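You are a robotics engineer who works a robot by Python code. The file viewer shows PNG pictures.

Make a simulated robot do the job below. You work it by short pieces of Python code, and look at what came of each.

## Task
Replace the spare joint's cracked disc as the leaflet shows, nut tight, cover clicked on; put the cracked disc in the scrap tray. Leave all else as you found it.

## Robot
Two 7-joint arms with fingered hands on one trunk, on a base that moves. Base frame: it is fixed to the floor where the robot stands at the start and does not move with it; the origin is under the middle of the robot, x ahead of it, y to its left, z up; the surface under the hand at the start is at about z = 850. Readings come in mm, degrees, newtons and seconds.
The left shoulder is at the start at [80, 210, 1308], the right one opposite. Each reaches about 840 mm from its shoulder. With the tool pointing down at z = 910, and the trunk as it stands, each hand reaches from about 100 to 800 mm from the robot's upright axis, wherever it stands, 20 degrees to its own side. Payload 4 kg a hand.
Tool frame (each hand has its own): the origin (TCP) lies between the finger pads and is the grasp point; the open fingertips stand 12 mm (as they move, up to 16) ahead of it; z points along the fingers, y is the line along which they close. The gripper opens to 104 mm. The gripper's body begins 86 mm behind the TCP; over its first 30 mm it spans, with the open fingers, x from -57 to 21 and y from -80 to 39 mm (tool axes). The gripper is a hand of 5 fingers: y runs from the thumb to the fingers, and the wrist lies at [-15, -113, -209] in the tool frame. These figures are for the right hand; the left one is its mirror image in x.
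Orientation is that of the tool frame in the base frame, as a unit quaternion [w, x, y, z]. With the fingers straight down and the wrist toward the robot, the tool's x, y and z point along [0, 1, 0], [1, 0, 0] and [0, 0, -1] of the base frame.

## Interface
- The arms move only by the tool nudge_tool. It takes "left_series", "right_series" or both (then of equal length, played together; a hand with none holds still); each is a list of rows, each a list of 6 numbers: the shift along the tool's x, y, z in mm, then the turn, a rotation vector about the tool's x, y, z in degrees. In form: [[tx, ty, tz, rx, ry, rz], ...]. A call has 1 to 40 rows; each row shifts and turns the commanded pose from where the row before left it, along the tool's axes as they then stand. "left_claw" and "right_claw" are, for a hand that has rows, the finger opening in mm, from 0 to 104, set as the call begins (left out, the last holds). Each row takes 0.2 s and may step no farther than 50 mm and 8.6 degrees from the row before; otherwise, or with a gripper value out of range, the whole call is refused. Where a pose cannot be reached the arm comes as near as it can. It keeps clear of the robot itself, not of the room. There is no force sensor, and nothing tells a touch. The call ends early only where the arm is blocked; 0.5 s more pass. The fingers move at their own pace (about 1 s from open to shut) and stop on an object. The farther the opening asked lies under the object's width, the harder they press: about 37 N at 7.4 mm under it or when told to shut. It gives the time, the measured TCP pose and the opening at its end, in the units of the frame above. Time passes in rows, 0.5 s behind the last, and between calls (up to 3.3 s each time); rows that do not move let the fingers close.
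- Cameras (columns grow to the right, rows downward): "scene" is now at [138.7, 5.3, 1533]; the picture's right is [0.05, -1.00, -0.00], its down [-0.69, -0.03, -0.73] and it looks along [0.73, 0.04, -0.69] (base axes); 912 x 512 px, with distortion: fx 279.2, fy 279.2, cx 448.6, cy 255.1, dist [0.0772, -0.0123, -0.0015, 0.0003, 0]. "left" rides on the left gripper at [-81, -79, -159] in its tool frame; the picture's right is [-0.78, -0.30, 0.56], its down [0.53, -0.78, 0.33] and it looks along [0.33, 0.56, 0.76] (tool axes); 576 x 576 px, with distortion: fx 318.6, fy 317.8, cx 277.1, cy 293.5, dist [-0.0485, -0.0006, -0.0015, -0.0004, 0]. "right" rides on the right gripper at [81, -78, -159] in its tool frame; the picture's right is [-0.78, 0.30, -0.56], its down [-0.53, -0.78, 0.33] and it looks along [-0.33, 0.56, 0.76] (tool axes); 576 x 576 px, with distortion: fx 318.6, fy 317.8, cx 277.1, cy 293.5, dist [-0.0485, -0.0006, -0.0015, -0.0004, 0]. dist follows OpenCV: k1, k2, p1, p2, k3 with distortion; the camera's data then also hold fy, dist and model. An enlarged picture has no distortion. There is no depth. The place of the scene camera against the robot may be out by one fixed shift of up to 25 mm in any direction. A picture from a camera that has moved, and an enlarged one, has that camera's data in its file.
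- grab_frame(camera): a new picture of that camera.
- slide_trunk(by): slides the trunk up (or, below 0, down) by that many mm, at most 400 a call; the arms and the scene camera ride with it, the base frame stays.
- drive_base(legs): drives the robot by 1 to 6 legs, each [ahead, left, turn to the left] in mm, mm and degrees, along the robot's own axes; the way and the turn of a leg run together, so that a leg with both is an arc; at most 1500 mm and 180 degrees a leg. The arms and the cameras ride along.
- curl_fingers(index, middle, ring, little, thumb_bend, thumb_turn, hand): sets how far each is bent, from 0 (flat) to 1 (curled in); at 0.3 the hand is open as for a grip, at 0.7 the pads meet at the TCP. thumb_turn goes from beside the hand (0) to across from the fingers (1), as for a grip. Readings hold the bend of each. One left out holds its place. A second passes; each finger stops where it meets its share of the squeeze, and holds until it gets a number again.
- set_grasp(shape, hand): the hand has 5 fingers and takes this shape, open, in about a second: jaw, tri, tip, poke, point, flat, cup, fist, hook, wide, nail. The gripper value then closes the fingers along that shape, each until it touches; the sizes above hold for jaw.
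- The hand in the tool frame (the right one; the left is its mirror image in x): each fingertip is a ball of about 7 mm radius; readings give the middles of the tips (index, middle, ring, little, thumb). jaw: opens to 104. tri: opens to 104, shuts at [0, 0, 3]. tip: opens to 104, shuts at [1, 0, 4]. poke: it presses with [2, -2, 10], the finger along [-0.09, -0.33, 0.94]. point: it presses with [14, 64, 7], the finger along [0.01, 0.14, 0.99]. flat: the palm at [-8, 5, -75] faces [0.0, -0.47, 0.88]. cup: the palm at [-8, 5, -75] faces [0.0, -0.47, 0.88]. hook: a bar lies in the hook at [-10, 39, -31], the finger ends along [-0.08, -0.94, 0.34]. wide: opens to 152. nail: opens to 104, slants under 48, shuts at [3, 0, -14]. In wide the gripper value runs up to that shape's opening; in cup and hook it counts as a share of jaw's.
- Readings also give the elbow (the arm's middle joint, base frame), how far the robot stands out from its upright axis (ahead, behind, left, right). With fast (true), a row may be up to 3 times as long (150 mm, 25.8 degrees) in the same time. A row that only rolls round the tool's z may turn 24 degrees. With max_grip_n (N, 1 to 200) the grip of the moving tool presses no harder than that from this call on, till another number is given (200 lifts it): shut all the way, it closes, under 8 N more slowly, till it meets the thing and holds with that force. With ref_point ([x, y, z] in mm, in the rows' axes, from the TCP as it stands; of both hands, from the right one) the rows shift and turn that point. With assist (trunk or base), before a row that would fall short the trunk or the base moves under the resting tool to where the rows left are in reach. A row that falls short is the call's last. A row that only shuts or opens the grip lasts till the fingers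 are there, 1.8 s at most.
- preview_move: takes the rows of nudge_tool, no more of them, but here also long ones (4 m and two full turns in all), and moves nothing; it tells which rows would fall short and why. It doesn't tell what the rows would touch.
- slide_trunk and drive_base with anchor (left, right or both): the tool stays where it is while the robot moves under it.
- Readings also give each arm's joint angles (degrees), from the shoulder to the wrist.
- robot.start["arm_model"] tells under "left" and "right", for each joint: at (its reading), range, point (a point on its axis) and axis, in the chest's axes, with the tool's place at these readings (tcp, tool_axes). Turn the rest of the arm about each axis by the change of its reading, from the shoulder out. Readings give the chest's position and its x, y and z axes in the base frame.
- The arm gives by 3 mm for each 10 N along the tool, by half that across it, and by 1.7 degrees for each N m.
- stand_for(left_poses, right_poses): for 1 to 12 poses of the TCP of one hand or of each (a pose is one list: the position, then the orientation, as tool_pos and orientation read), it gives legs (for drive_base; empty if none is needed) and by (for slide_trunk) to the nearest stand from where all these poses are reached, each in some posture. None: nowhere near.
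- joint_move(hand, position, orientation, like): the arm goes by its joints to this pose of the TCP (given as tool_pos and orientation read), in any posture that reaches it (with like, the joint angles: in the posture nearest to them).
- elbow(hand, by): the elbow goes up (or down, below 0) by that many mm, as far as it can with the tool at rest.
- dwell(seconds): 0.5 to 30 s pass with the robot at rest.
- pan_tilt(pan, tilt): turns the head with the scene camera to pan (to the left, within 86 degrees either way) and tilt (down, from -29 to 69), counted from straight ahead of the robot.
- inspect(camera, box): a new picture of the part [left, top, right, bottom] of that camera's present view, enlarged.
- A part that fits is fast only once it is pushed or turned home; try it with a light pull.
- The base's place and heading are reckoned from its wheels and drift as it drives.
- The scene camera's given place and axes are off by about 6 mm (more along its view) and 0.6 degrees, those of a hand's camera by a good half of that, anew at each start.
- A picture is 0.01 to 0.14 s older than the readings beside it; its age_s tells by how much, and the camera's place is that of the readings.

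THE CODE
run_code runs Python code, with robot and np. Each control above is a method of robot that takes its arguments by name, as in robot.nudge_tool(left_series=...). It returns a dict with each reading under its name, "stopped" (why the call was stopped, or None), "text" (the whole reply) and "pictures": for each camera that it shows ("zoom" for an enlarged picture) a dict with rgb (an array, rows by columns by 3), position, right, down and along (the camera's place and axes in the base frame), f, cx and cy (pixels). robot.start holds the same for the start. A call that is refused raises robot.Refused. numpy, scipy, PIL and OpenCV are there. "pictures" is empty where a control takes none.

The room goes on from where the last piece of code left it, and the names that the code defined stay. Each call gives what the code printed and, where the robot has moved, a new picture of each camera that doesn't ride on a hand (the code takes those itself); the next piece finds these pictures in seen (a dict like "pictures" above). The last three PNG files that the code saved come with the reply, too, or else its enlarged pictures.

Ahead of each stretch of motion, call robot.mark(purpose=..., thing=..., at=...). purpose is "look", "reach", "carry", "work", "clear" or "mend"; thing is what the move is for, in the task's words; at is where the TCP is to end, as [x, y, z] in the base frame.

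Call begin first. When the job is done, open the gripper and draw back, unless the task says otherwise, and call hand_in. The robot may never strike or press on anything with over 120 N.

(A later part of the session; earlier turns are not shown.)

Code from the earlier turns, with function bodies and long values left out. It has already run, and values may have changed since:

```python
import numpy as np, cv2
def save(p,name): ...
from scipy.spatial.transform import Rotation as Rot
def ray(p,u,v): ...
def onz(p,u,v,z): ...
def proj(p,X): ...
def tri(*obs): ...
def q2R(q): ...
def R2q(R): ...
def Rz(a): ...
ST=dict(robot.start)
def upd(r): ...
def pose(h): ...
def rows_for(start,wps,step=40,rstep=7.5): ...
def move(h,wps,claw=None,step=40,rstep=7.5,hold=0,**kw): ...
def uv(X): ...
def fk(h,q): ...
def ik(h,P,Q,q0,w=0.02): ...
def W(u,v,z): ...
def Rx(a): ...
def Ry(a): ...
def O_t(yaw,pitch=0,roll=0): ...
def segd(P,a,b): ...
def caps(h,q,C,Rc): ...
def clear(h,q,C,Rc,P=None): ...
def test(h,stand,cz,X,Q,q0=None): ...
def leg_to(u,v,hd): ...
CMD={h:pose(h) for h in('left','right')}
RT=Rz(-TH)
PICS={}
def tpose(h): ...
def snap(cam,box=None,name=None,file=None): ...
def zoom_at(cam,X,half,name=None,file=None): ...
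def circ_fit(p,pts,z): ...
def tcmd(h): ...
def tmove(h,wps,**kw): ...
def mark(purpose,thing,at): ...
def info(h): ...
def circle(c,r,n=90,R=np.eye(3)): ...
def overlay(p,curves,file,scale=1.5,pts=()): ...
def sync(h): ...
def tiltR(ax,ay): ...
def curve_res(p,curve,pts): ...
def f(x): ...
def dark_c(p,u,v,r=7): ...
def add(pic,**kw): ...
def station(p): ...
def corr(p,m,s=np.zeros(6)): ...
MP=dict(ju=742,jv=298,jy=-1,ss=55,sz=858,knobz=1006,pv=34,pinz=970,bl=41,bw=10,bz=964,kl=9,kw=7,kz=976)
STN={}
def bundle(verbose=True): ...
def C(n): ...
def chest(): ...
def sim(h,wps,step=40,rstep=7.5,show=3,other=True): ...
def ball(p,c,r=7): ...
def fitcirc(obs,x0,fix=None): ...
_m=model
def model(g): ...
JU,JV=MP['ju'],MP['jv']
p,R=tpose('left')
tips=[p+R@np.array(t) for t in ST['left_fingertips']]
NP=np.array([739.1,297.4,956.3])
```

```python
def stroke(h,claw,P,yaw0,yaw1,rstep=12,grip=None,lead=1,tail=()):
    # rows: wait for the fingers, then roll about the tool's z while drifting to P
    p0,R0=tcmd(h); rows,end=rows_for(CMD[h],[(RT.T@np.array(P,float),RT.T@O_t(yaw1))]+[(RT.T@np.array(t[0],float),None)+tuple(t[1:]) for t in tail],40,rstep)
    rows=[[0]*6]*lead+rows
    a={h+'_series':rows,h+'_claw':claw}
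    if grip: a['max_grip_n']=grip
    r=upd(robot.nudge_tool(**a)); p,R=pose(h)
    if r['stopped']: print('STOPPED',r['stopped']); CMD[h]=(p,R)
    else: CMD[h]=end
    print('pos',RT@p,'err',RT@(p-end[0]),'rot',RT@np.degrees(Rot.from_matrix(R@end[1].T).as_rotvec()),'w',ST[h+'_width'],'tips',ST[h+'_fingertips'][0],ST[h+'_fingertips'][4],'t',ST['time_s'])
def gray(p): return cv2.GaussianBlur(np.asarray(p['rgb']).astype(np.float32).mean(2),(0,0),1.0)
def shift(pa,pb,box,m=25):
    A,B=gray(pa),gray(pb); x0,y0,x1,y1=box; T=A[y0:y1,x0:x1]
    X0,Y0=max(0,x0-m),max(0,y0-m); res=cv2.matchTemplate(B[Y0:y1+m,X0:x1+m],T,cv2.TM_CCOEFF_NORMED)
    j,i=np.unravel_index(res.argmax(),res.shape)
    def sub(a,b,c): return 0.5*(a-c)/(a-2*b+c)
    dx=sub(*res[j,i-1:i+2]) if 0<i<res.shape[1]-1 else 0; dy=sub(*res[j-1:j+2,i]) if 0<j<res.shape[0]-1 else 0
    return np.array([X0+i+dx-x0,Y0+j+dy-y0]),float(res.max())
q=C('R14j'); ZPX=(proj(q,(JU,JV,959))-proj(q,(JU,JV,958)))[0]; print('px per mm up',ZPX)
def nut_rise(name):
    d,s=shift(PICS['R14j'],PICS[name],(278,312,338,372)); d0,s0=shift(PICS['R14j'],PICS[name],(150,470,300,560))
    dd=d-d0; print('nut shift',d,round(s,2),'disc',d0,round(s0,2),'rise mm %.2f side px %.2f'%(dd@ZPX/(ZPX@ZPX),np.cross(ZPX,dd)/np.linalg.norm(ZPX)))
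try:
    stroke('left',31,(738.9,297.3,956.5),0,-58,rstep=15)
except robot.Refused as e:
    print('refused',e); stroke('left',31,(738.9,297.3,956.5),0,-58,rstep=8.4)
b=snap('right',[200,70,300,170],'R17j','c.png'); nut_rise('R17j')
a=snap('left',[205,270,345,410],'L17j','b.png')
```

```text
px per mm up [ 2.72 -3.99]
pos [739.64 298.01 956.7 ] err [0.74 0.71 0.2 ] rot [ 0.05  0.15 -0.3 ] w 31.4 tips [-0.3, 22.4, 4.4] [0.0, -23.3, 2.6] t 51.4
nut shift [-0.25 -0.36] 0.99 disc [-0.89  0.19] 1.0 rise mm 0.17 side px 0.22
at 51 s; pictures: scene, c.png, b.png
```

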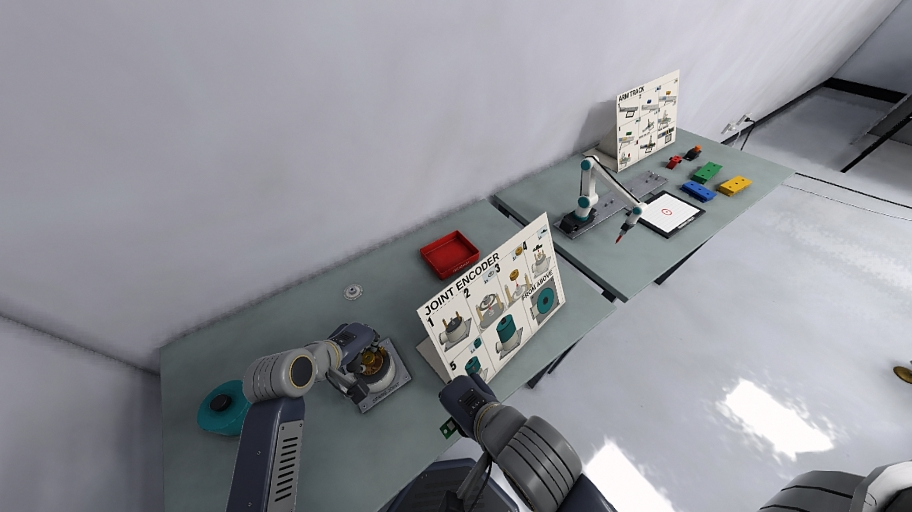

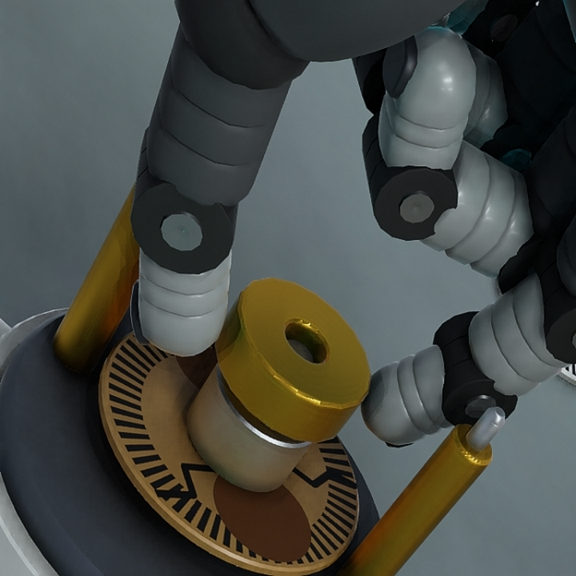

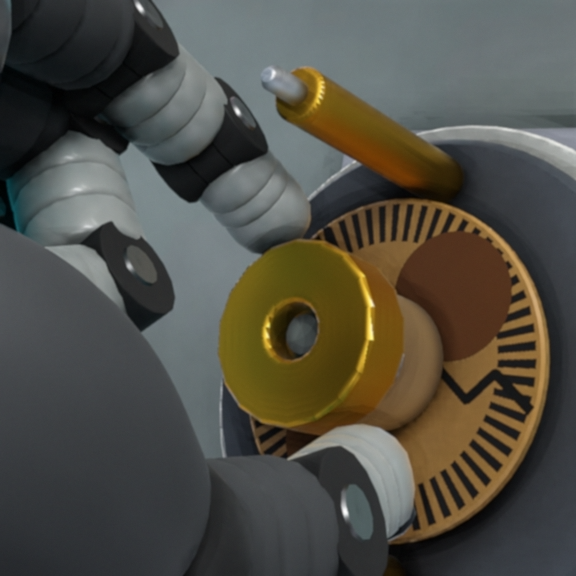

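```python
def edge_rise(name):
    d,s=shift(PICS['R16j'],PICS[name],(338,395,385,450)); d0,s0=shift(PICS['R16j'],PICS[name],(150,490,300,560))
    dd=d-d0; return dd@ZPX/(ZPX@ZPX),s
NS=1; TOT=55
def unscrew(n):
    global NS,TOT
    for i in range(n):
        stroke('left',0,(739.9,297.8,958.0),-58,4,rstep=12.5,grip=30); NS+=1; TOT+=62
        snap('right',[200,70,300,170],'Rend','a.png'); e,s=edge_rise('Rend'); print(NS,'total deg',TOT,'edge rise %.2f (%.2f)'%(e,s))
        if e>0.0035*(TOT-55)+0.7 or s<0.6: print('free?'); return True
        stroke('left',31,(738.6,297.3,956.5),4,-58,rstep=16)
        snap('right',[200,70,300,170],'Ropen','b.png'); nut_rise('Ropen')
    return False
unscrew(2)
```

```text
pos [739.78 297.63 957.2 ] err [-0.12 -0.17 -0.8 ] rot [ 0.29 -0.18  0.03] w 18.7 tips [-1.3, 17.4, 4.0] [1.0, -16.8, 3.8] t 53.7
2 total deg 117 edge rise 0.14 (0.97)
pos [738.72 296.78 957.5 ] err [ 0.12 -0.52  1.  ] rot [-0.05 -0.15 -0.19] w 30.7 tips [0.7, 22.5, 4.4] [0.3, -23.3, 3.4] t 55.9
nut shift [ 1.13 -1.29] 0.98 disc [ 0.2  -0.11] 1.0 rise mm 0.31 side px 0.11
pos [738.67 297.19 957.9 ] err [-1.23 -0.61 -0.1 ] rot [-0.19  0.12 -0.22] w 18.1 tips [-1.8, 16.1, 2.4] [0.0, -17.9, 2.9] t 58.2
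3 total deg 179 edge rise 0.19 (0.97)
pos [738.47 297.97 958.  ] err [-0.13  0.67  1.5 ] rot [-0.41 -0.21 -0.19] w 33.6 tips [-0.1, 23.5, 4.2] [0.4, -23.8, 2.8] t 60.4
nut shift [ 1.36 -2.26] 0.96 disc [ 0.21 -0.1 ] 1.0 rise mm 0.50 side px -0.27
at 60 s; pictures: scene, a.png, b.png
```

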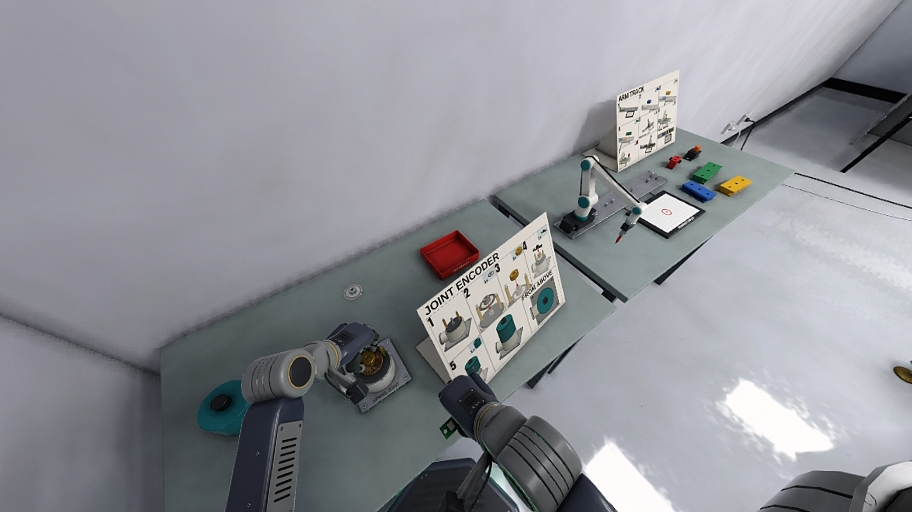

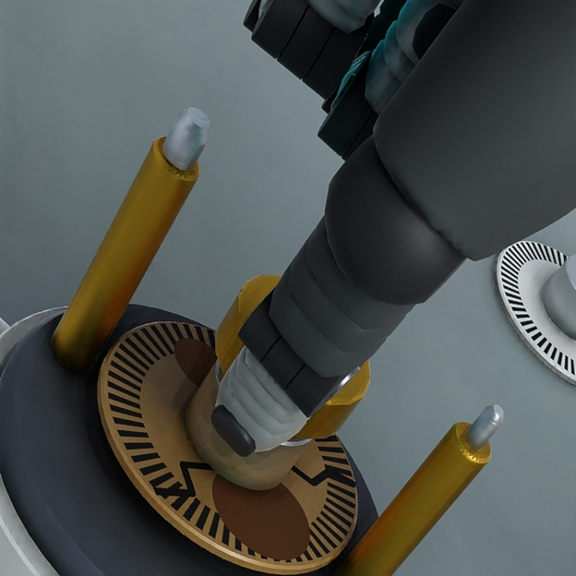

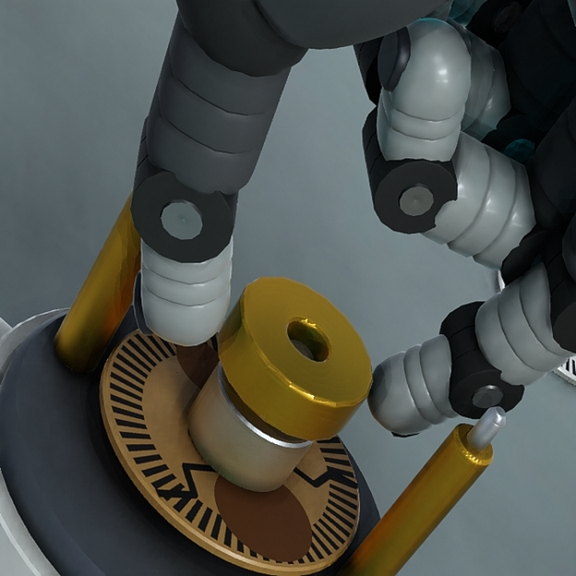

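```python
def unscrew(n):
    global NS,TOT
    for i in range(n):
        z=955.8+TOT/360
        stroke('left',0,(739.9,297.8,z+3.0),-58,4,rstep=12.5,grip=30); NS+=1; TOT+=62
        snap('right',[200,70,300,170],'Rend','a.png'); e,s=edge_rise('Rend'); print(NS,'total deg',TOT,'edge rise %.2f (%.2f)'%(e,s))
        if e>(TOT-55)/360+0.5 or s<0.6: print('free?'); return True
        stroke('left',31,(738.8,297.3,955.8+TOT/360),4,-58,rstep=16)
        snap('right',[200,70,300,170],'Ropen','b.png'); nut_rise('Ropen')
    return False
unscrew(3)
```

```text
pos [738.84 297.58 958.1 ] err [-1.06 -0.22 -1.2 ] rot [ 0.06  0.1  -0.06] w 21.1 tips [-1.2, 16.0, 3.1] [0.7, -18.7, 2.3] t 62.6
4 total deg 241 edge rise 0.27 (0.97)
pos [738.   297.25 956.1 ] err [-0.8  -0.05 -0.37] rot [-0.1  -0.05 -0.3 ] w 33.0 tips [1.2, 21.4, 3.9] [0.9, -24.7, 2.8] t 65.2
nut shift [ 1.93 -2.81] 0.97 disc [ 0.18 -0.19] 1.0 rise mm 0.65 side px -0.03
pos [738.87 297.49 957.  ] err [-1.03 -0.31 -2.47] rot [ 0.06  0.1  -0.22] w 19.0 tips [-0.8, 16.3, 2.8] [0.3, -18.1, 3.3] t 67.5
5 total deg 303 edge rise 0.26 (0.96)
pos [739.38 297.58 956.5 ] err [ 0.58  0.28 -0.14] rot [-0.1  -0.31 -0.19] w 34.2 tips [-0.3, 22.5, 3.5] [-0.5, -23.7, 1.7] t 69.6
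nut shift [ 2.3  -3.49] 0.96 disc [-0.38  0.34] 0.99 rise mm 0.97 side px 0.06
pos [738.63 297.28 958.6 ] err [-1.27 -0.52 -1.04] rot [ 0.26 -0.03 -0.22] w 20.4 tips [0.5, 16.1, 4.0] [0.8, -18.8, 2.9] t 71.5
6 total deg 365 edge rise 0.34 (0.93)
pos [738.63 297.28 956.9 ] err [-0.17 -0.02  0.09] rot [-0.05  0.1  -0.19] w 32.2 tips [0.6, 22.9, 4.6] [-0.2, -24.0, 2.8] t 73.7
nut shift [ 2.07 -5.33] 0.95 disc [-0.16 -0.25] 1.0 rise mm 1.13 side px -1.02
at 74 s; pictures: scene, a.png, b.png
```

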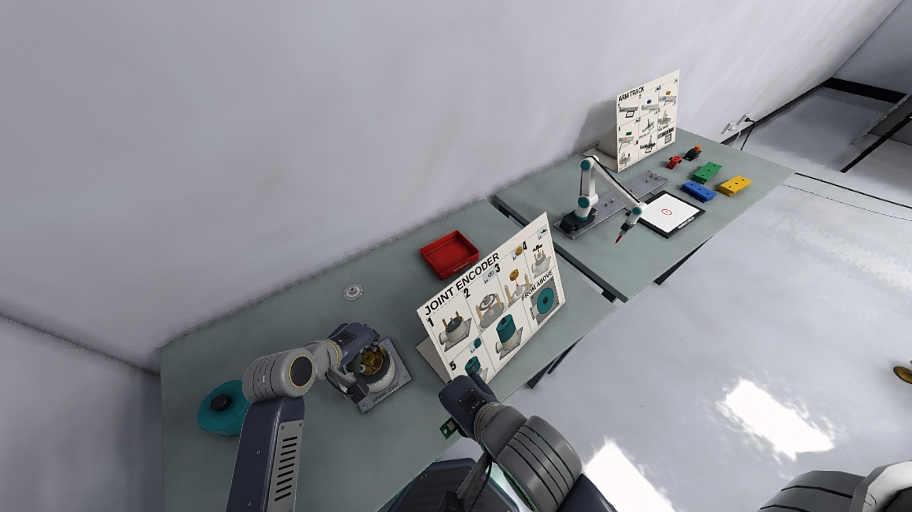

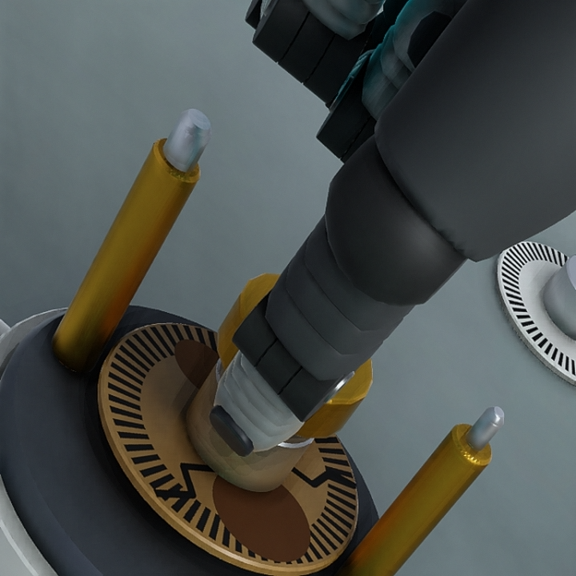

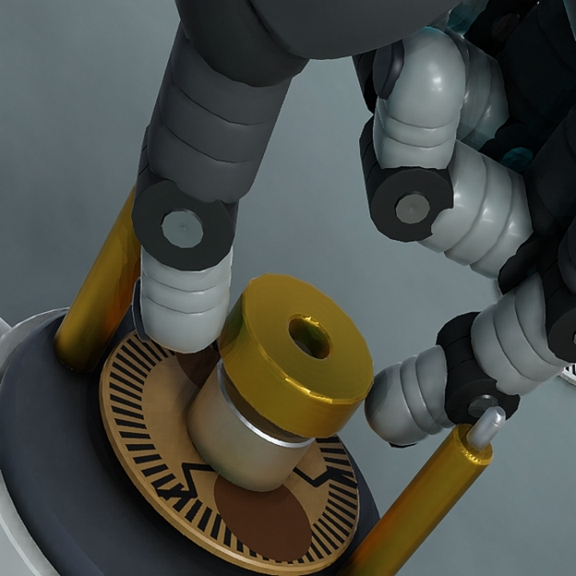

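```python
def top_edge(name,cols=range(256,268)):
    im=np.asarray(PICS[name]['rgb']).astype(float); y=cv2.GaussianBlur(im[...,0]-im[...,2],(0,0),1)
    out=[]
    for c in cols:
        s=y[215:310,c]; i=np.argmax(s>25); out.append(215+i-1+(25-s[i-1])/(s[i]-s[i-1]))
    return np.mean(out)
def edge_rise(name):
    d0,s0=shift(PICS['R14j'],PICS[name],(150,500,300,560))
    return (top_edge('R14j')-(top_edge(name)-d0[1]))/3.7,s0
for n in('R14j','R16j','R17j','Rend','Ropen'): print(n,edge_rise(n))
def unscrew(n):
    global NS,TOT
    for i in range(n):
        z=955.6+TOT/340
        stroke('left',0,(739.9,297.8,z+3.0),-58,4,rstep=12.5,grip=30); NS+=1; TOT+=62
        snap('right',[200,70,300,170],'Rend','a.png'); e,s=edge_rise('Rend'); print(NS,'total deg',TOT,'edge rise %.2f (%.2f)'%(e,s))
        if e>TOT/340+0.6 or s<0.6: print('free?'); return True
        stroke('left',31,(738.8,297.3,955.6+TOT/340),4,-58,rstep=16)
        snap('right',[200,70,300,170],'Ropen','b.png'); nut_rise('Ropen'); print('  edge open %.2f'%edge_rise('Ropen')[0])
    return False
```

```text
R14j (np.float64(-0.0005642768952089387), 1.0)
R16j (np.float64(0.14406948243932932), 0.99708092212677)
R17j (np.float64(0.32953884024648783), 0.9971429705619812)
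Rend (np.float64(1.4458762556786975), 0.9934558868408203)
Ropen (np.float64(1.273648132828154), 0.9965782165527344)
at 74 s; pictures: none, as the robot has not moved
```

```python
unscrew(3)
```

```text
pos [739.45 297.39 957.6 ] err [-0.45 -0.41 -2.07] rot [ 0.18  0.29 -0.38] w 19.3 tips [-1.1, 16.3, 2.9] [2.5, -18.2, 1.0] t 76.0
7 total deg 427 edge rise 1.53 (1.00)
pos [737.87 296.77 958.2 ] err [-0.93 -0.53  1.34] rot [-0.36 -0.05 -0.3 ] w 32.0 tips [-0.4, 23.2, 3.8] [-0.1, -23.6, 2.9] t 78.1
nut shift [ 2.44 -5.21] 0.95 disc [-1.02  0.18] 1.0 rise mm 1.33 side px -0.18
  edge open 1.64
pos [738.28 293.27 959.6 ] err [-1.62 -4.53 -0.26] rot [-0.38 -0.17 -0.22] w 19.5 tips [-2.5, 16.1, 2.6] [-1.4, -16.9, 1.0] t 80.4
8 total deg 489 edge rise 2.29 (0.99)
free?
at 80 s; pictures: scene, b.png, a.png
```

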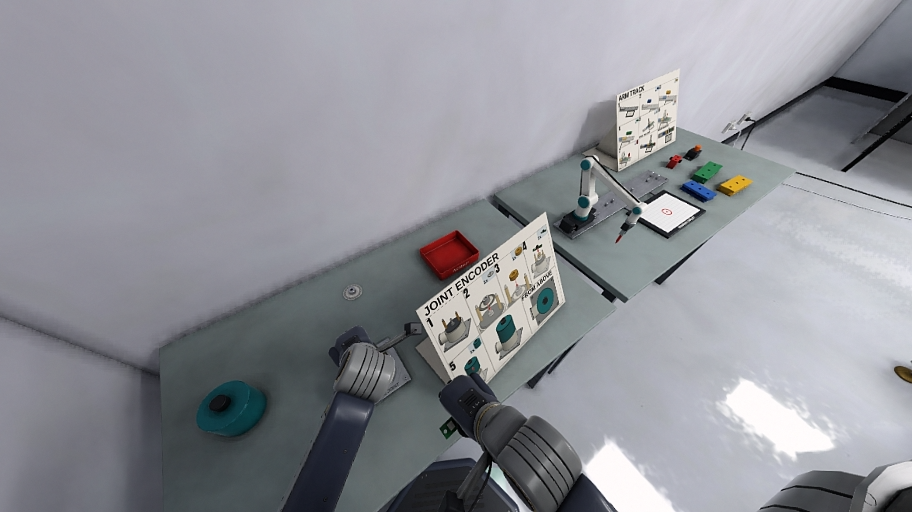

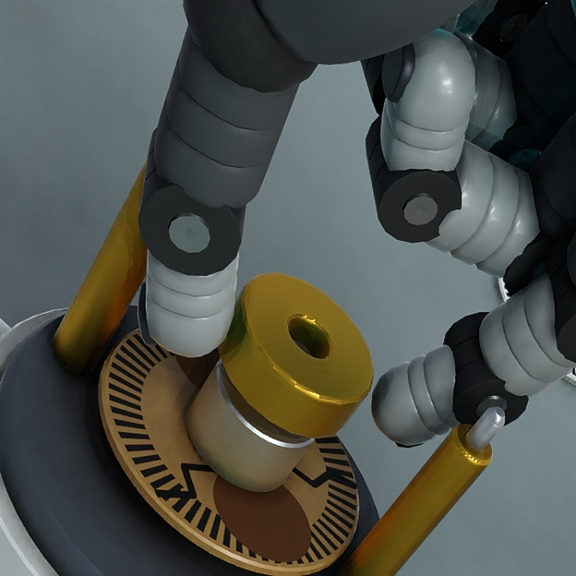

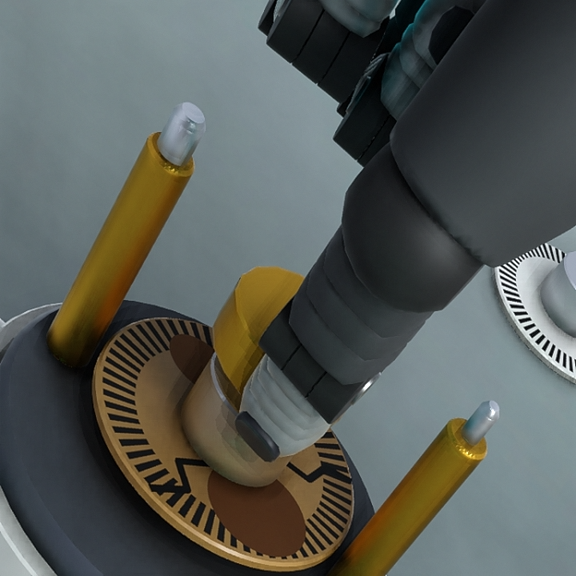

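```python
print({k:ST[k] for k in ST if k not in('arm_model','pictures','text')})
a=snap('left',[205,270,345,410],'L18j','b.png')
c=snap('scene',[230,270,520,512],None,'a.png')
d=snap('right',None,'R18','c.png')
print(PICS['R14j']['position'],PICS['Rend']['position'],PICS['R14j']['along'],PICS['Rend']['along'])
```

```text
{'stopped': None, 'time_s': 80.4, 'left_tool_pos': [794.4, 0.9, 959.6], 'left_orientation': [0.003, 0.808, 0.589, -0.002], 'left_width': 19.5, 'left_shape': 'tip', 'left_bend': [0.64, 1.0, 1.0, 1.0, 0.62, 1.0], 'left_fingertips': [[-2.5, 16.1, 2.6], [8.0, -2.9, -58.5], [24.7, -4.7, -65.6], [36.6, -5.1, -70.2], [-1.4, -16.9, 1.0]], 'left_joint angles': [-1.4, -6.9, -23.3, 109.2, -33.7, -81.8, 56.7], 'left_elbow': [616.3, 334.0, 1082.8], 'right_tool_pos': [559.0, -2.2, 1002.0], 'right_orientation': [-0.001, 0.814, 0.581, -0.002], 'right_width': 9.1, 'right_shape': 'tip', 'right_bend': [0.66, 1.0, 1.0, 1.0, 0.65, 1.0], 'right_fingertips': [[1.3, 11.0, 3.7], [-7.9, -1.9, -59.1], [-25.4, -5.6, -64.8], [-37.0, -5.6, -70.3], [0.2, -13.1, 2.8]], 'right_joint angles': [-20.6, -29.8, -20.0, 130.8, -12.3, -65.5, 3.4], 'right_elbow': [168.2, 105.7, 1125.0], 'trunk travel left (down, up)': [-753.0, 87.0], 'robot x, y, heading': [433.2, 216.9, -51.7], 'stands out': [439.0, 270.0, 281.0, 347.0], 'chest position': [430.9, 214.5, 1378.6], 'chest axes': [[0.6192, -0.7852, -0.002], [0.7852, 0.6192, 0.0009], [0.0006, -0.0022, 1.0]], 'head pan, tilt': [-4.9, 50.1], "right joints allow a turn about the tool's z of": [100.0, -90.0], "left joints allow a turn about the tool's z of": [270.0, -40.0]}
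[ 439.43  283.69 1159.1 ] [ 440.29  281.77 1158.5 ] [ 0.57 -0.31 -0.76] [ 0.57 -0.31 -0.76]
at 80 s; pictures: b.png, a.png, c.png
```

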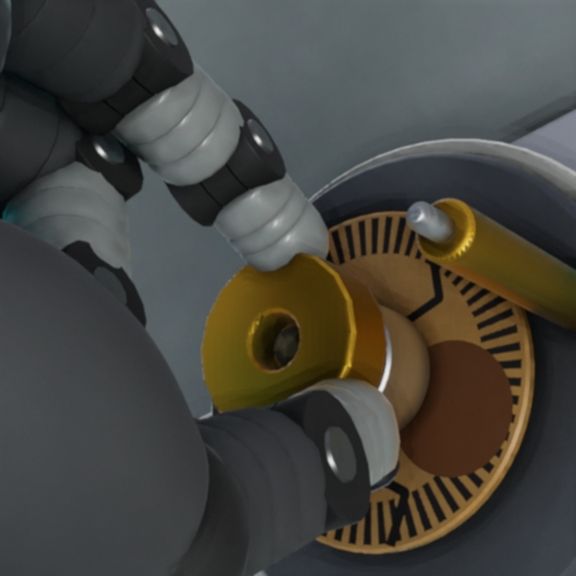

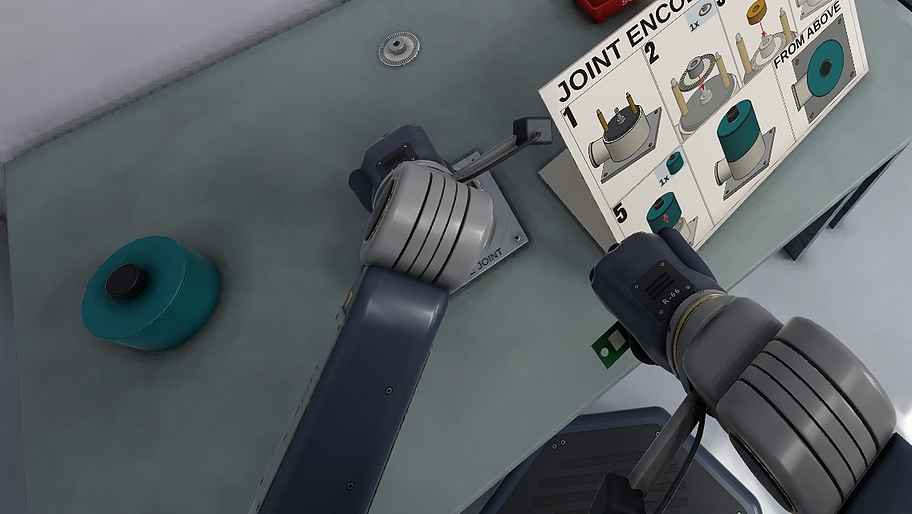

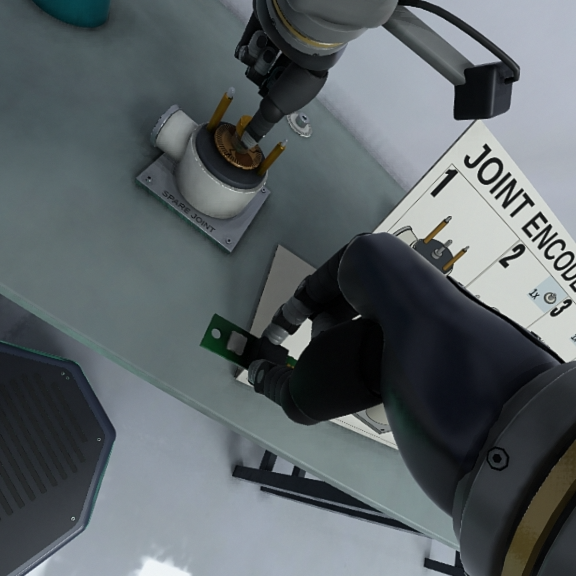

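```python
mark('mend','nut',(738.8,297.9,957))
stroke('left',33,(738.8,297.9,957.0),4,-52,rstep=14)
snap('right',[200,70,300,170],'Ropen','b.png'); nut_rise('Ropen'); print('  edge open %.2f'%edge_rise('Ropen')[0])
a=snap('left',[205,270,345,410],'L19j','a.png')
a=snap('right',[150,250,330,430],'R19b','c.png')
print(shift(PICS['R11j'],PICS['R19b'],(245,245,320,330)))
```

```text
pos [739.15 298.14 956.1 ] err [ 0.35  0.24 -0.9 ] rot [-0.03 -0.41 -0.42] w 33.4 tips [-0.3, 22.4, 4.2] [0.2, -24.2, 3.2] t 82.4
nut shift [ 2.89 -5.94] 0.94 disc [-0.92  0.08] 1.0 rise mm 1.47 side px -0.24
  edge open 1.77
(array([-1.45,  6.7 ]), 0.9751245379447937)
at 82 s; pictures: scene, b.png, a.png, c.png
```

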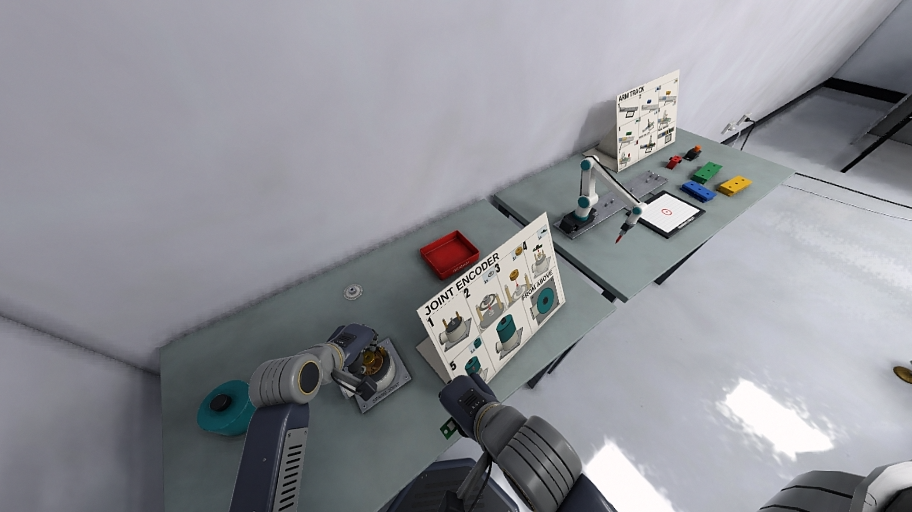

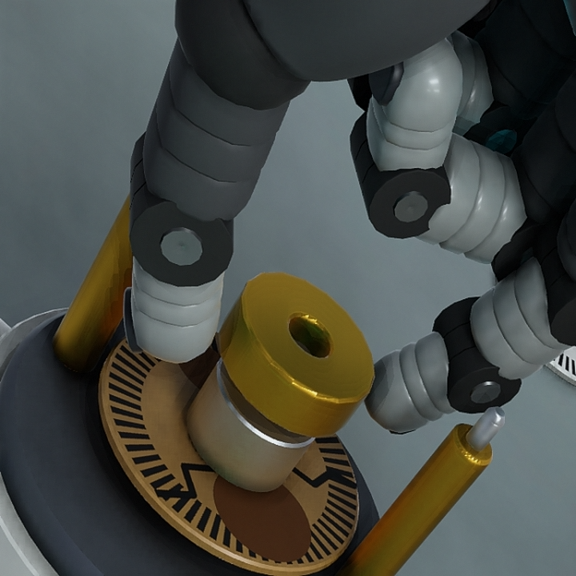

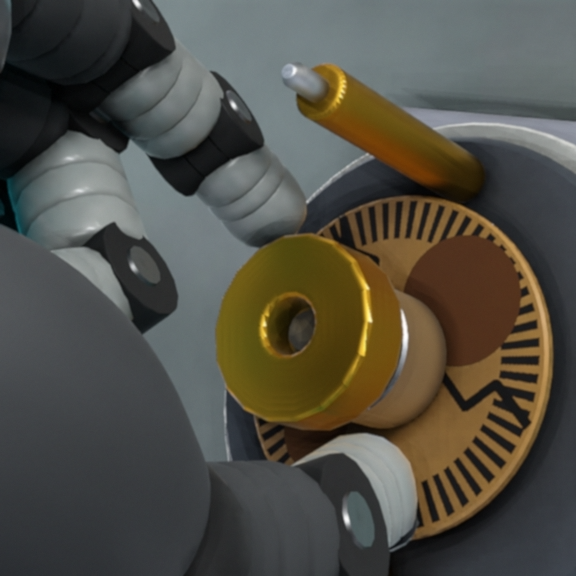

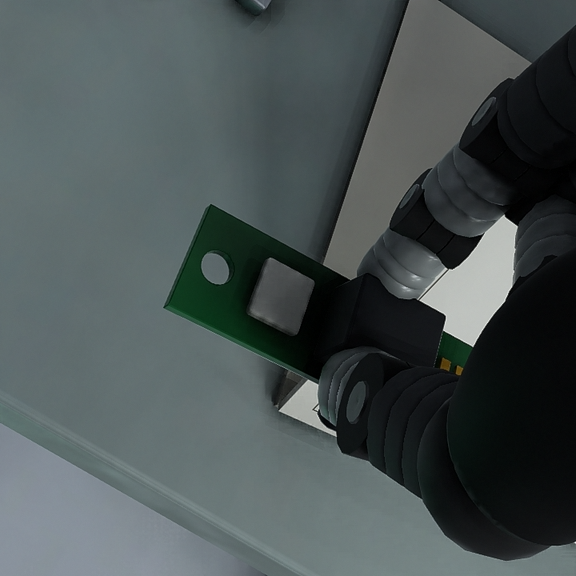

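```python
mark('work','nut',(739.1,297.6,958))
def stroke2(claw,P,yaw1,rstep,grip,both=False):
    rows,end=rows_for(CMD['left'],[(RT.T@np.array(P,float),RT.T@O_t(yaw1))],40,rstep); rows=[[0]*6]+rows
    a=dict(left_series=rows,left_claw=claw,max_grip_n=grip)
    if both: a['right_series']=[[0]*6]*len(rows)
    r=upd(robot.nudge_tool(**a)); p,R=pose('left')
    if r['stopped']: print('STOPPED',r['stopped']); CMD['left']=(p,R)
    else: CMD['left']=end
    print('pos',RT@p,'err',RT@(p-end[0]),'w',ST['left_width'],'tips',ST['left_fingertips'][0],ST['left_fingertips'][4],'t',ST['time_s'])
stroke2(0,(739.9,298.0,960.2),2,11,12,both=True); NS+=1; TOT+=54
snap('right',[200,70,300,170],'Rend','a.png'); print(NS,TOT,'edge rise',edge_rise('Rend'))
a=snap('left',[205,270,345,410],'L20j','b.png')
a=snap('right',[150,250,330,430],'R20b','c.png'); print(shift(PICS['R11j'],PICS['R20b'],(245,245,320,330))); info('right')
```

```text
pos [739.32 297.99 958.6 ] err [-0.58 -0.01 -1.6 ] w 21.7 tips [-1.1, 18.2, 4.6] [-0.2, -19.0, 2.9] t 84.7
9 543 edge rise (np.float64(1.9798355695963368), 0.993597149848938)
(array([-5.39,  0.74]), 0.9799410700798035)
q [-20.6, -29.8, -20.0, 130.7, -12.3, -65.5, 3.3] elbow [ 117.48  160.2  1125.  ] chest [430.3, 216.9, 1377.5] 
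 tips [[1.3, 11.0, 3.7], [-7.9, -1.9, -59.1], [-24.9, -3.7, -65.7], [-37.0, -5.6, -70.3], [1.2, -15.2, 2.8]] bend [0.67, 1.0, 1.0, 1.0, 0.65, 1.0]
at 85 s; pictures: scene, a.png, b.png, c.png
```

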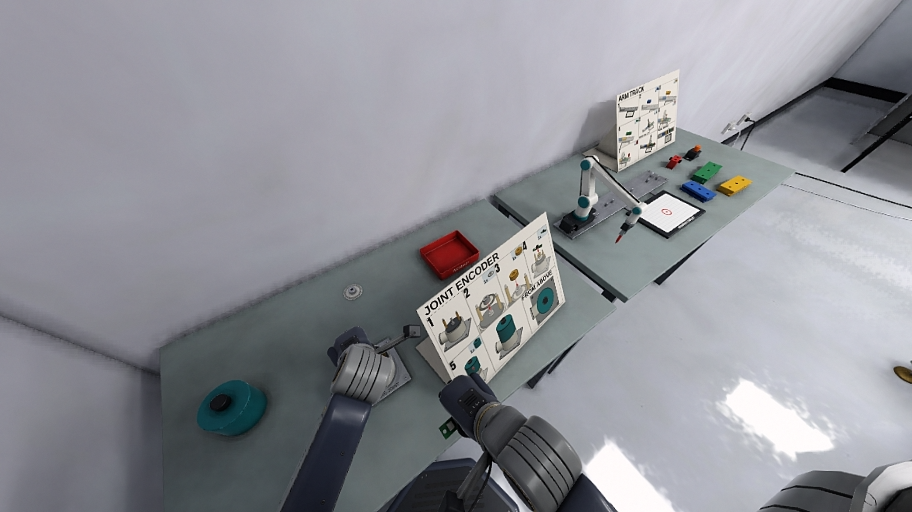

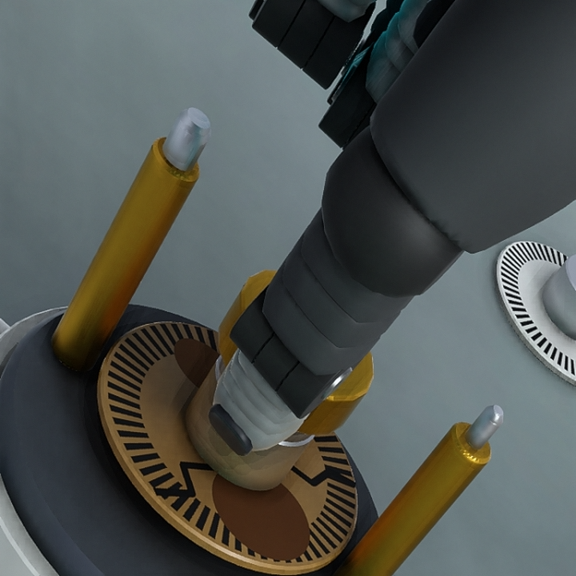

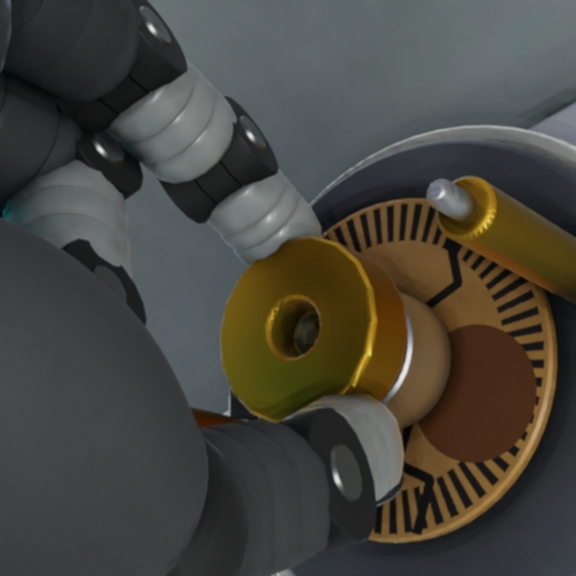

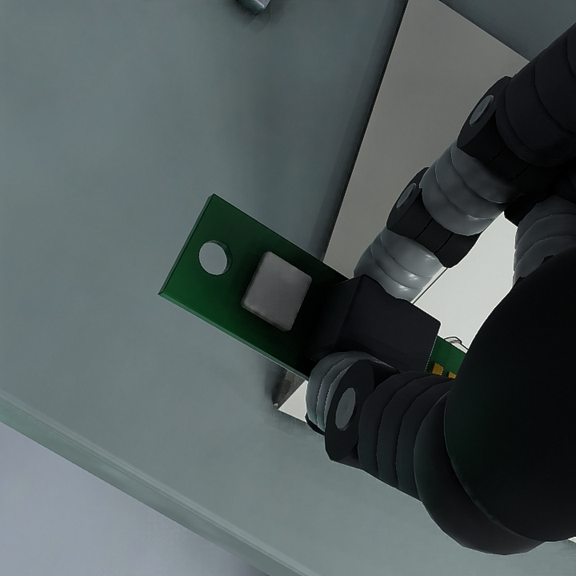

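```python
def unscrew(n):
    global NS,TOT
    for i in range(n):
        z=955.6+TOT/340
        stroke('left',33,(739.0,297.8,z),2,-58,rstep=15)
        snap('right',[200,70,300,170],'Ropen','b.png'); nut_rise('Ropen'); e0=edge_rise('Ropen')[0]; print('  edge open %.2f'%e0)
        stroke('left',0,(739.8,297.9,z+3.0),-58,2,rstep=12.1,grip=12); NS+=1; TOT+=60
        snap('right',[200,70,300,170],'Rend','a.png'); e,s=edge_rise('Rend'); print(NS,'total deg',TOT,'edge rise %.2f (%.2f)'%(e,s))
        if e>e0+0.75 or s<0.6: print('free?'); return True
    return False
unscrew(4)
a=snap('left',[205,270,345,410],'L21j','c.png')
```

```text
pos [737.31 296.55 957.1 ] err [-1.69 -1.25 -0.1 ] rot [ 0.05  0.15 -0.42] w 31.8 tips [-0.6, 23.0, 3.6] [-0.4, -24.2, 3.0] t 87.0
nut shift [ 3.56 -6.98] 0.94 disc [-0.5 -0.1] 0.99 rise mm 1.65 side px -0.52
  edge open 1.90
pos [738.42 296.45 957.9 ] err [-1.38 -1.45 -2.3 ] rot [0.13 0.19 0.06] w 20.8 tips [0.4, 17.0, 4.1] [0.2, -18.4, 2.9] t 89.4
10 total deg 603 edge rise 2.18 (0.99)
pos [738.74 296.47 956.7 ] err [-0.26 -1.33 -0.67] rot [-0.26 -0.26 -0.3 ] w 31.9 tips [0.4, 23.4, 4.2] [0.2, -24.8, 2.5] t 91.6
nut shift [ 4.11 -8.23] 0.94 disc [-0.16 -0.02] 1.0 rise mm 1.90 side px -1.09
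  edge open 1.92
pos [739.38 298.12 958.2 ] err [-0.42  0.22 -2.17] rot [ 0.03  0.25 -0.03] w 22.3 tips [-0.2, 16.5, 3.2] [0.8, -18.8, 3.0] t 93.9
11 total deg 663 edge rise 2.37 (0.99)
pos [739.   296.89 957.8 ] err [ 0.   -0.91  0.25] rot [ 0.15 -0.05 -0.19] w 32.6 tips [-0.3, 23.6, 3.8] [-0.5, -23.5, 3.0] t 96.2
nut shift [ 4.89 -7.92] 0.94 disc [-0.64  0.23] 0.99 rise mm 2.04 side px -0.02
  edge open 2.21
pos [738.67 296.65 959.5 ] err [-1.13 -1.25 -1.05] rot [ 0.16  0.03 -0.03] w 21.3 tips [0.2, 17.0, 3.8] [0.5, -18.9, 2.9] t 98.5
12 total deg 723 edge rise 2.31 (0.99)
pos [739.12 297.69 957.3 ] err [ 0.12 -0.11 -0.43] rot [ 0.1   0.05 -0.19] w 33.6 tips [0.0, 23.9, 4.1] [1.5, -24.1, 3.2] t 100.5
nut shift [ 4.36 -9.34] 0.94 disc [-0.98  0.4 ] 0.99 rise mm 2.29 side px -1.08
  edge open 2.33
pos [738.3  298.12 958.4 ] err [-1.5   0.22 -2.33] rot [ 0.13  0.19 -0.19] w 22.4 tips [-0.8, 17.8, 4.6] [1.4, -17.8, 2.3] t 102.4
13 total deg 783 edge rise 2.19 (0.99)
at 102 s; pictures: scene, b.png, a.png, c.png
```

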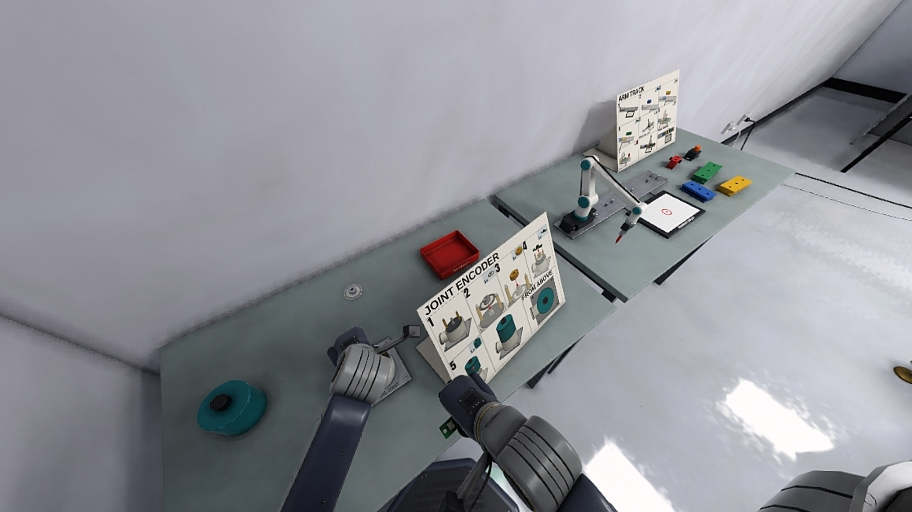

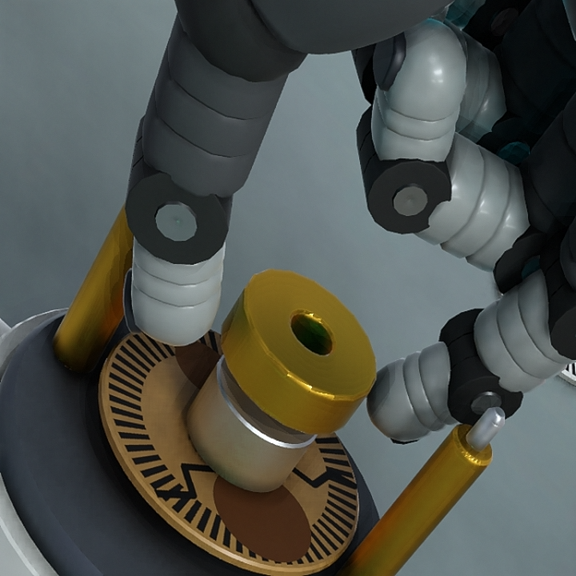

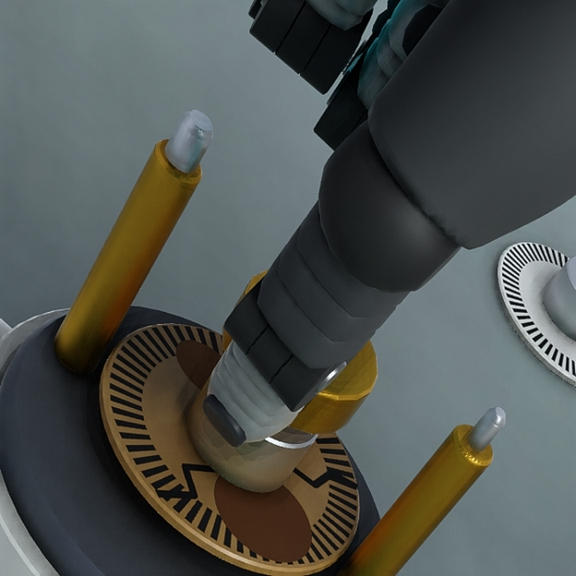

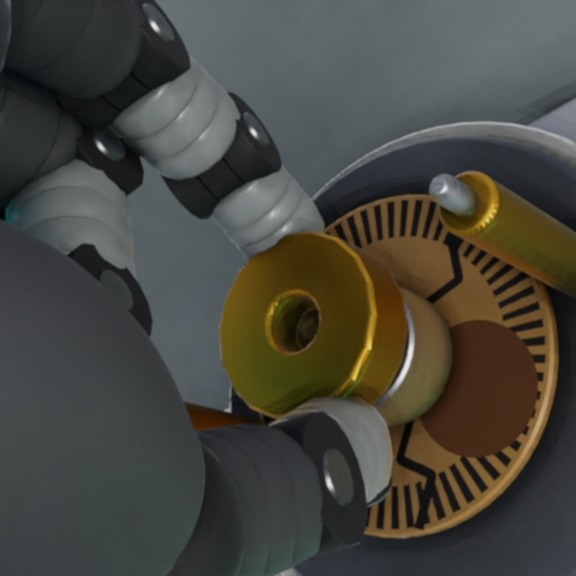

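```python
import time; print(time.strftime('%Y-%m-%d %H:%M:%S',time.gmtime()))
RISE=[2.29]
def nut_rise(name):
    d,s=shift(PICS['R14j'],PICS[name],(278,312,338,372),m=45); d0,s0=shift(PICS['R14j'],PICS[name],(150,500,300,560))
    dd=d-d0; z=dd@ZPX/(ZPX@ZPX); print('  rise mm %.2f side px %.2f (%.2f)'%(z,(ZPX[0]*dd[1]-ZPX[1]*dd[0])/np.linalg.norm(ZPX),s)); return z
def unscrew(n):
    global NS,TOT
    for i in range(n):
        z=955.7+TOT/330
        stroke('left',33,(739.2,298.1,z),2,-58,rstep=15)
        snap('right',[200,70,300,170],'Ropen','b.png'); RISE.append(nut_rise('Ropen')); e0=edge_rise('Ropen')[0]
        r=tpose('left')[0][2]
        stroke('left',0,(740.0,298.1,z+3.5),-58,2,rstep=12.1,grip=12); NS+=1; TOT+=60
        snap('right',[200,70,300,170],'Rend','a.png'); e,s=edge_rise('Rend'); print(NS,'total deg',TOT,'edge open %.2f end %.2f'%(e0,e))
        if e>e0+0.75 or s<0.6: print('free?'); return True
        if len(RISE)>2 and RISE[-1]-RISE[-3]<0.12: print('stalled'); return True
    return False
unscrew(5)
a=snap('left',[205,270,345,410],'L21j','c.png')
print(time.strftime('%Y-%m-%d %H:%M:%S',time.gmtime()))
```

```text
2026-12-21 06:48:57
pos [741.05 298.24 957.8 ] err [ 1.85  0.14 -0.27] rot [-0.16  0.31 -0.42] w 32.2 tips [-0.2, 23.0, 4.2] [-0.6, -25.2, 3.3] t 104.7
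  rise mm 2.40 side px -0.97 (0.93)
pos [738.37 297.94 960.2 ] err [-1.63 -0.16 -1.37] rot [ 0.22  0.13 -0.19] w 24.3 tips [-0.8, 17.7, 3.7] [1.5, -19.8, 3.0] t 107.0
14 total deg 843 edge open 2.43 end 18.43
free?
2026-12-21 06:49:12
at 107 s; pictures: scene, b.png, a.png, c.png
```

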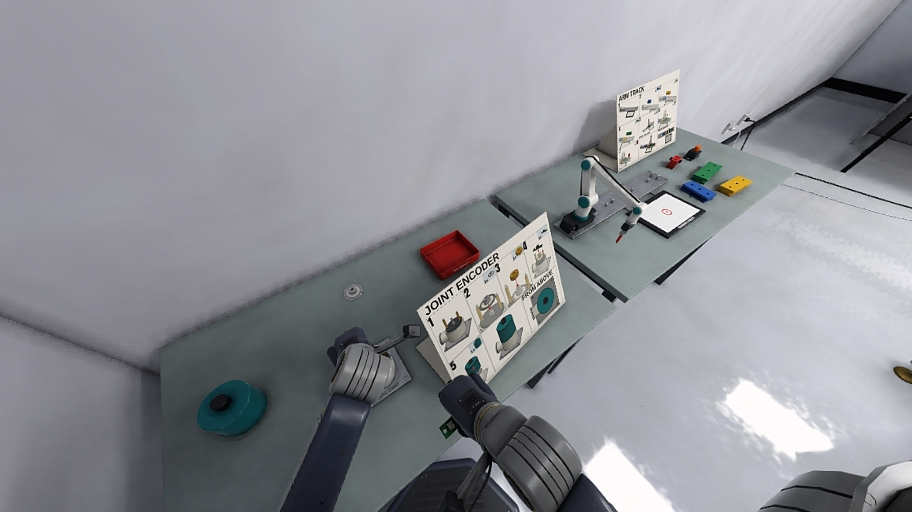

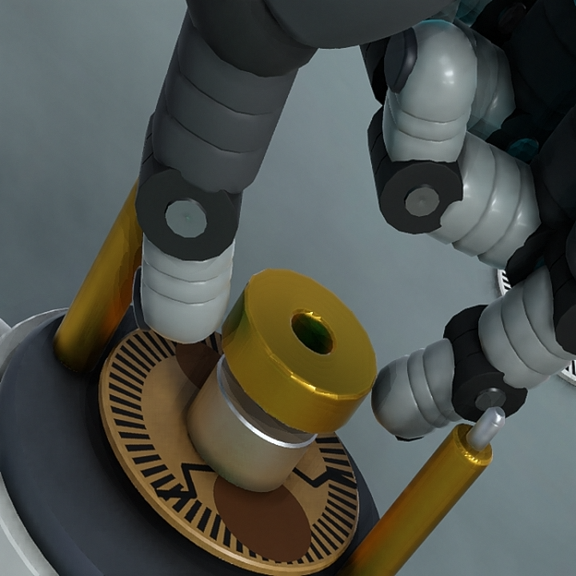

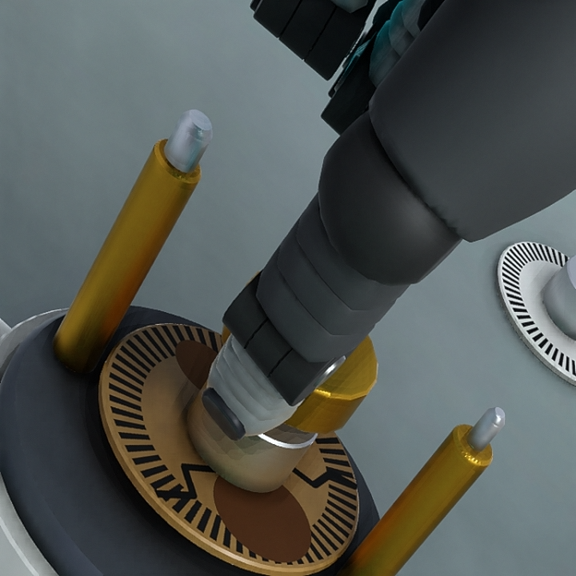

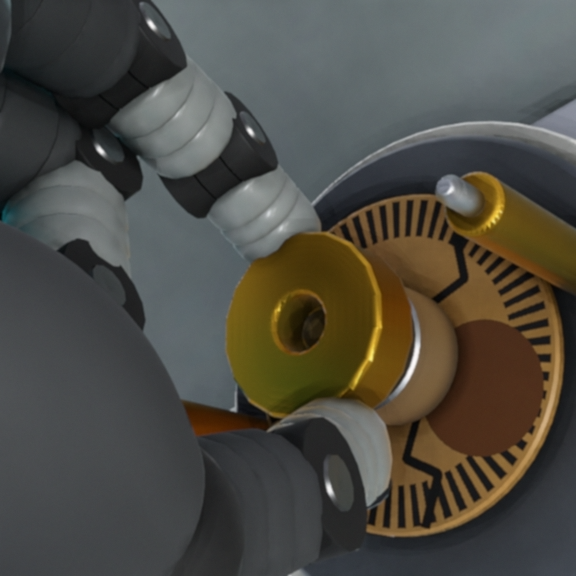

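```python
def bot_edge(name,cols=range(320,332)):
    im=cv2.GaussianBlur(np.asarray(PICS[name]['rgb']).astype(float),(0,0),1); y=(im[...,1]-im[...,2])/(im[...,1]+im[...,2]+1)
    out=[]
    for c in cols:
        s=y[380:460,c]; i=np.where(s>0.5)[0].max(); out.append(380+i+(s[i]-0.5)/(s[i]-s[i+1]))
    return np.median(out)
def edge_rise(name):
    d0,s0=shift(PICS['R14j'],PICS[name],(150,500,300,560))
    return (bot_edge('R14j')-(bot_edge(name)-d0[1]))/3.7,s0
for n in('R14j','R16j','R17j','Ropen','Rend'): print(n,edge_rise(n))
unscrew(5)
a=snap('left',[205,270,345,410],'L21j','c.png')
```

```text
R14j (np.float64(-0.0005642768952089387), 1.0)
R16j (np.float64(0.2058553306247828), 0.99708092212677)
R17j (np.float64(0.3320971045290871), 0.9971429705619812)
Ropen (np.float64(1.8894967038326702), 0.9962337017059326)
Rend (np.float64(1.8601274014902418), 0.9899839162826538)
pos [738.28 297.36 959.  ] err [-0.92 -0.74  0.75] rot [-0.2  -0.1  -0.07] w 33.3 tips [-0.3, 23.7, 4.2] [1.0, -24.8, 3.4] t 109.2
  rise mm 2.52 side px -1.07 (0.95)
pos [738.17 297.1  960.4 ] err [-1.83 -1.   -1.35] rot [0.   0.   0.06] w 20.5 tips [0.3, 16.9, 4.5] [0.9, -19.3, 2.6] t 111.5
15 total deg 903 edge open 1.84 end 2.17
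pos [738.76 296.69 959.3 ] err [-0.44 -1.41  0.86] rot [ 0.26  0.   -0.53] w 31.5 tips [0.3, 23.4, 3.6] [0.3, -24.6, 2.9] t 113.8
  rise mm 2.80 side px -1.18 (0.94)
pos [738.09 296.75 960.5 ] err [-1.91 -1.35 -1.44] rot [0.32 0.07 0.06] w 18.9 tips [-0.4, 16.6, 3.6] [0.6, -18.4, 2.3] t 116.1
16 total deg 963 edge open 2.17 end 2.37
pos [738.34 297.49 958.8 ] err [-0.86 -0.61  0.18] rot [ 0.15 -0.05 -0.42] w 32.6 tips [0.6, 23.4, 4.4] [-0.1, -24.7, 3.1] t 118.4
  rise mm 3.01 side px -0.74 (0.95)
pos [738.06 297.38 959.4 ] err [-1.94 -0.72 -2.72] rot [ 0.16  0.03 -0.19] w 21.4 tips [0.1, 17.1, 4.1] [-0.4, -18.7, 3.0] t 120.7
17 total deg 1023 edge open 2.31 end 2.70
pos [737.61 296.34 959.7 ] err [-1.59 -1.76  0.9 ] rot [-0.15  0.05 -0.42] w 34.4 tips [0.0, 24.3, 3.8] [-1.0, -24.1, 2.9] t 122.8
  rise mm 3.19 side px -0.46 (0.94)
pos [738.39 297.62 961.  ] err [-1.61 -0.48 -1.3 ] rot [-0.22 -0.13 -0.19] w 22.2 tips [0.0, 18.7, 4.0] [0.3, -18.9, 2.9] t 124.7
18 total deg 1083 edge open 2.67 end 2.86
pos [737.26 297.49 960.2 ] err [-1.94 -0.61  1.22] rot [-0.26 -0.   -0.3 ] w 32.9 tips [-0.3, 24.3, 3.5] [-0.7, -24.5, 2.7] t 126.8
  rise mm 3.40 side px -1.18 (0.95)
pos [739.15 296.52 961.4 ] err [-0.85 -1.58 -1.08] rot [ 0.1  -0.06  0.06] w 20.4 tips [0.7, 17.2, 4.9] [-1.1, -20.0, 3.3] t 129.2
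19 total deg 1143 edge open 2.79 end 3.12
at 129 s; pictures: scene, b.png, a.png, c.png
```

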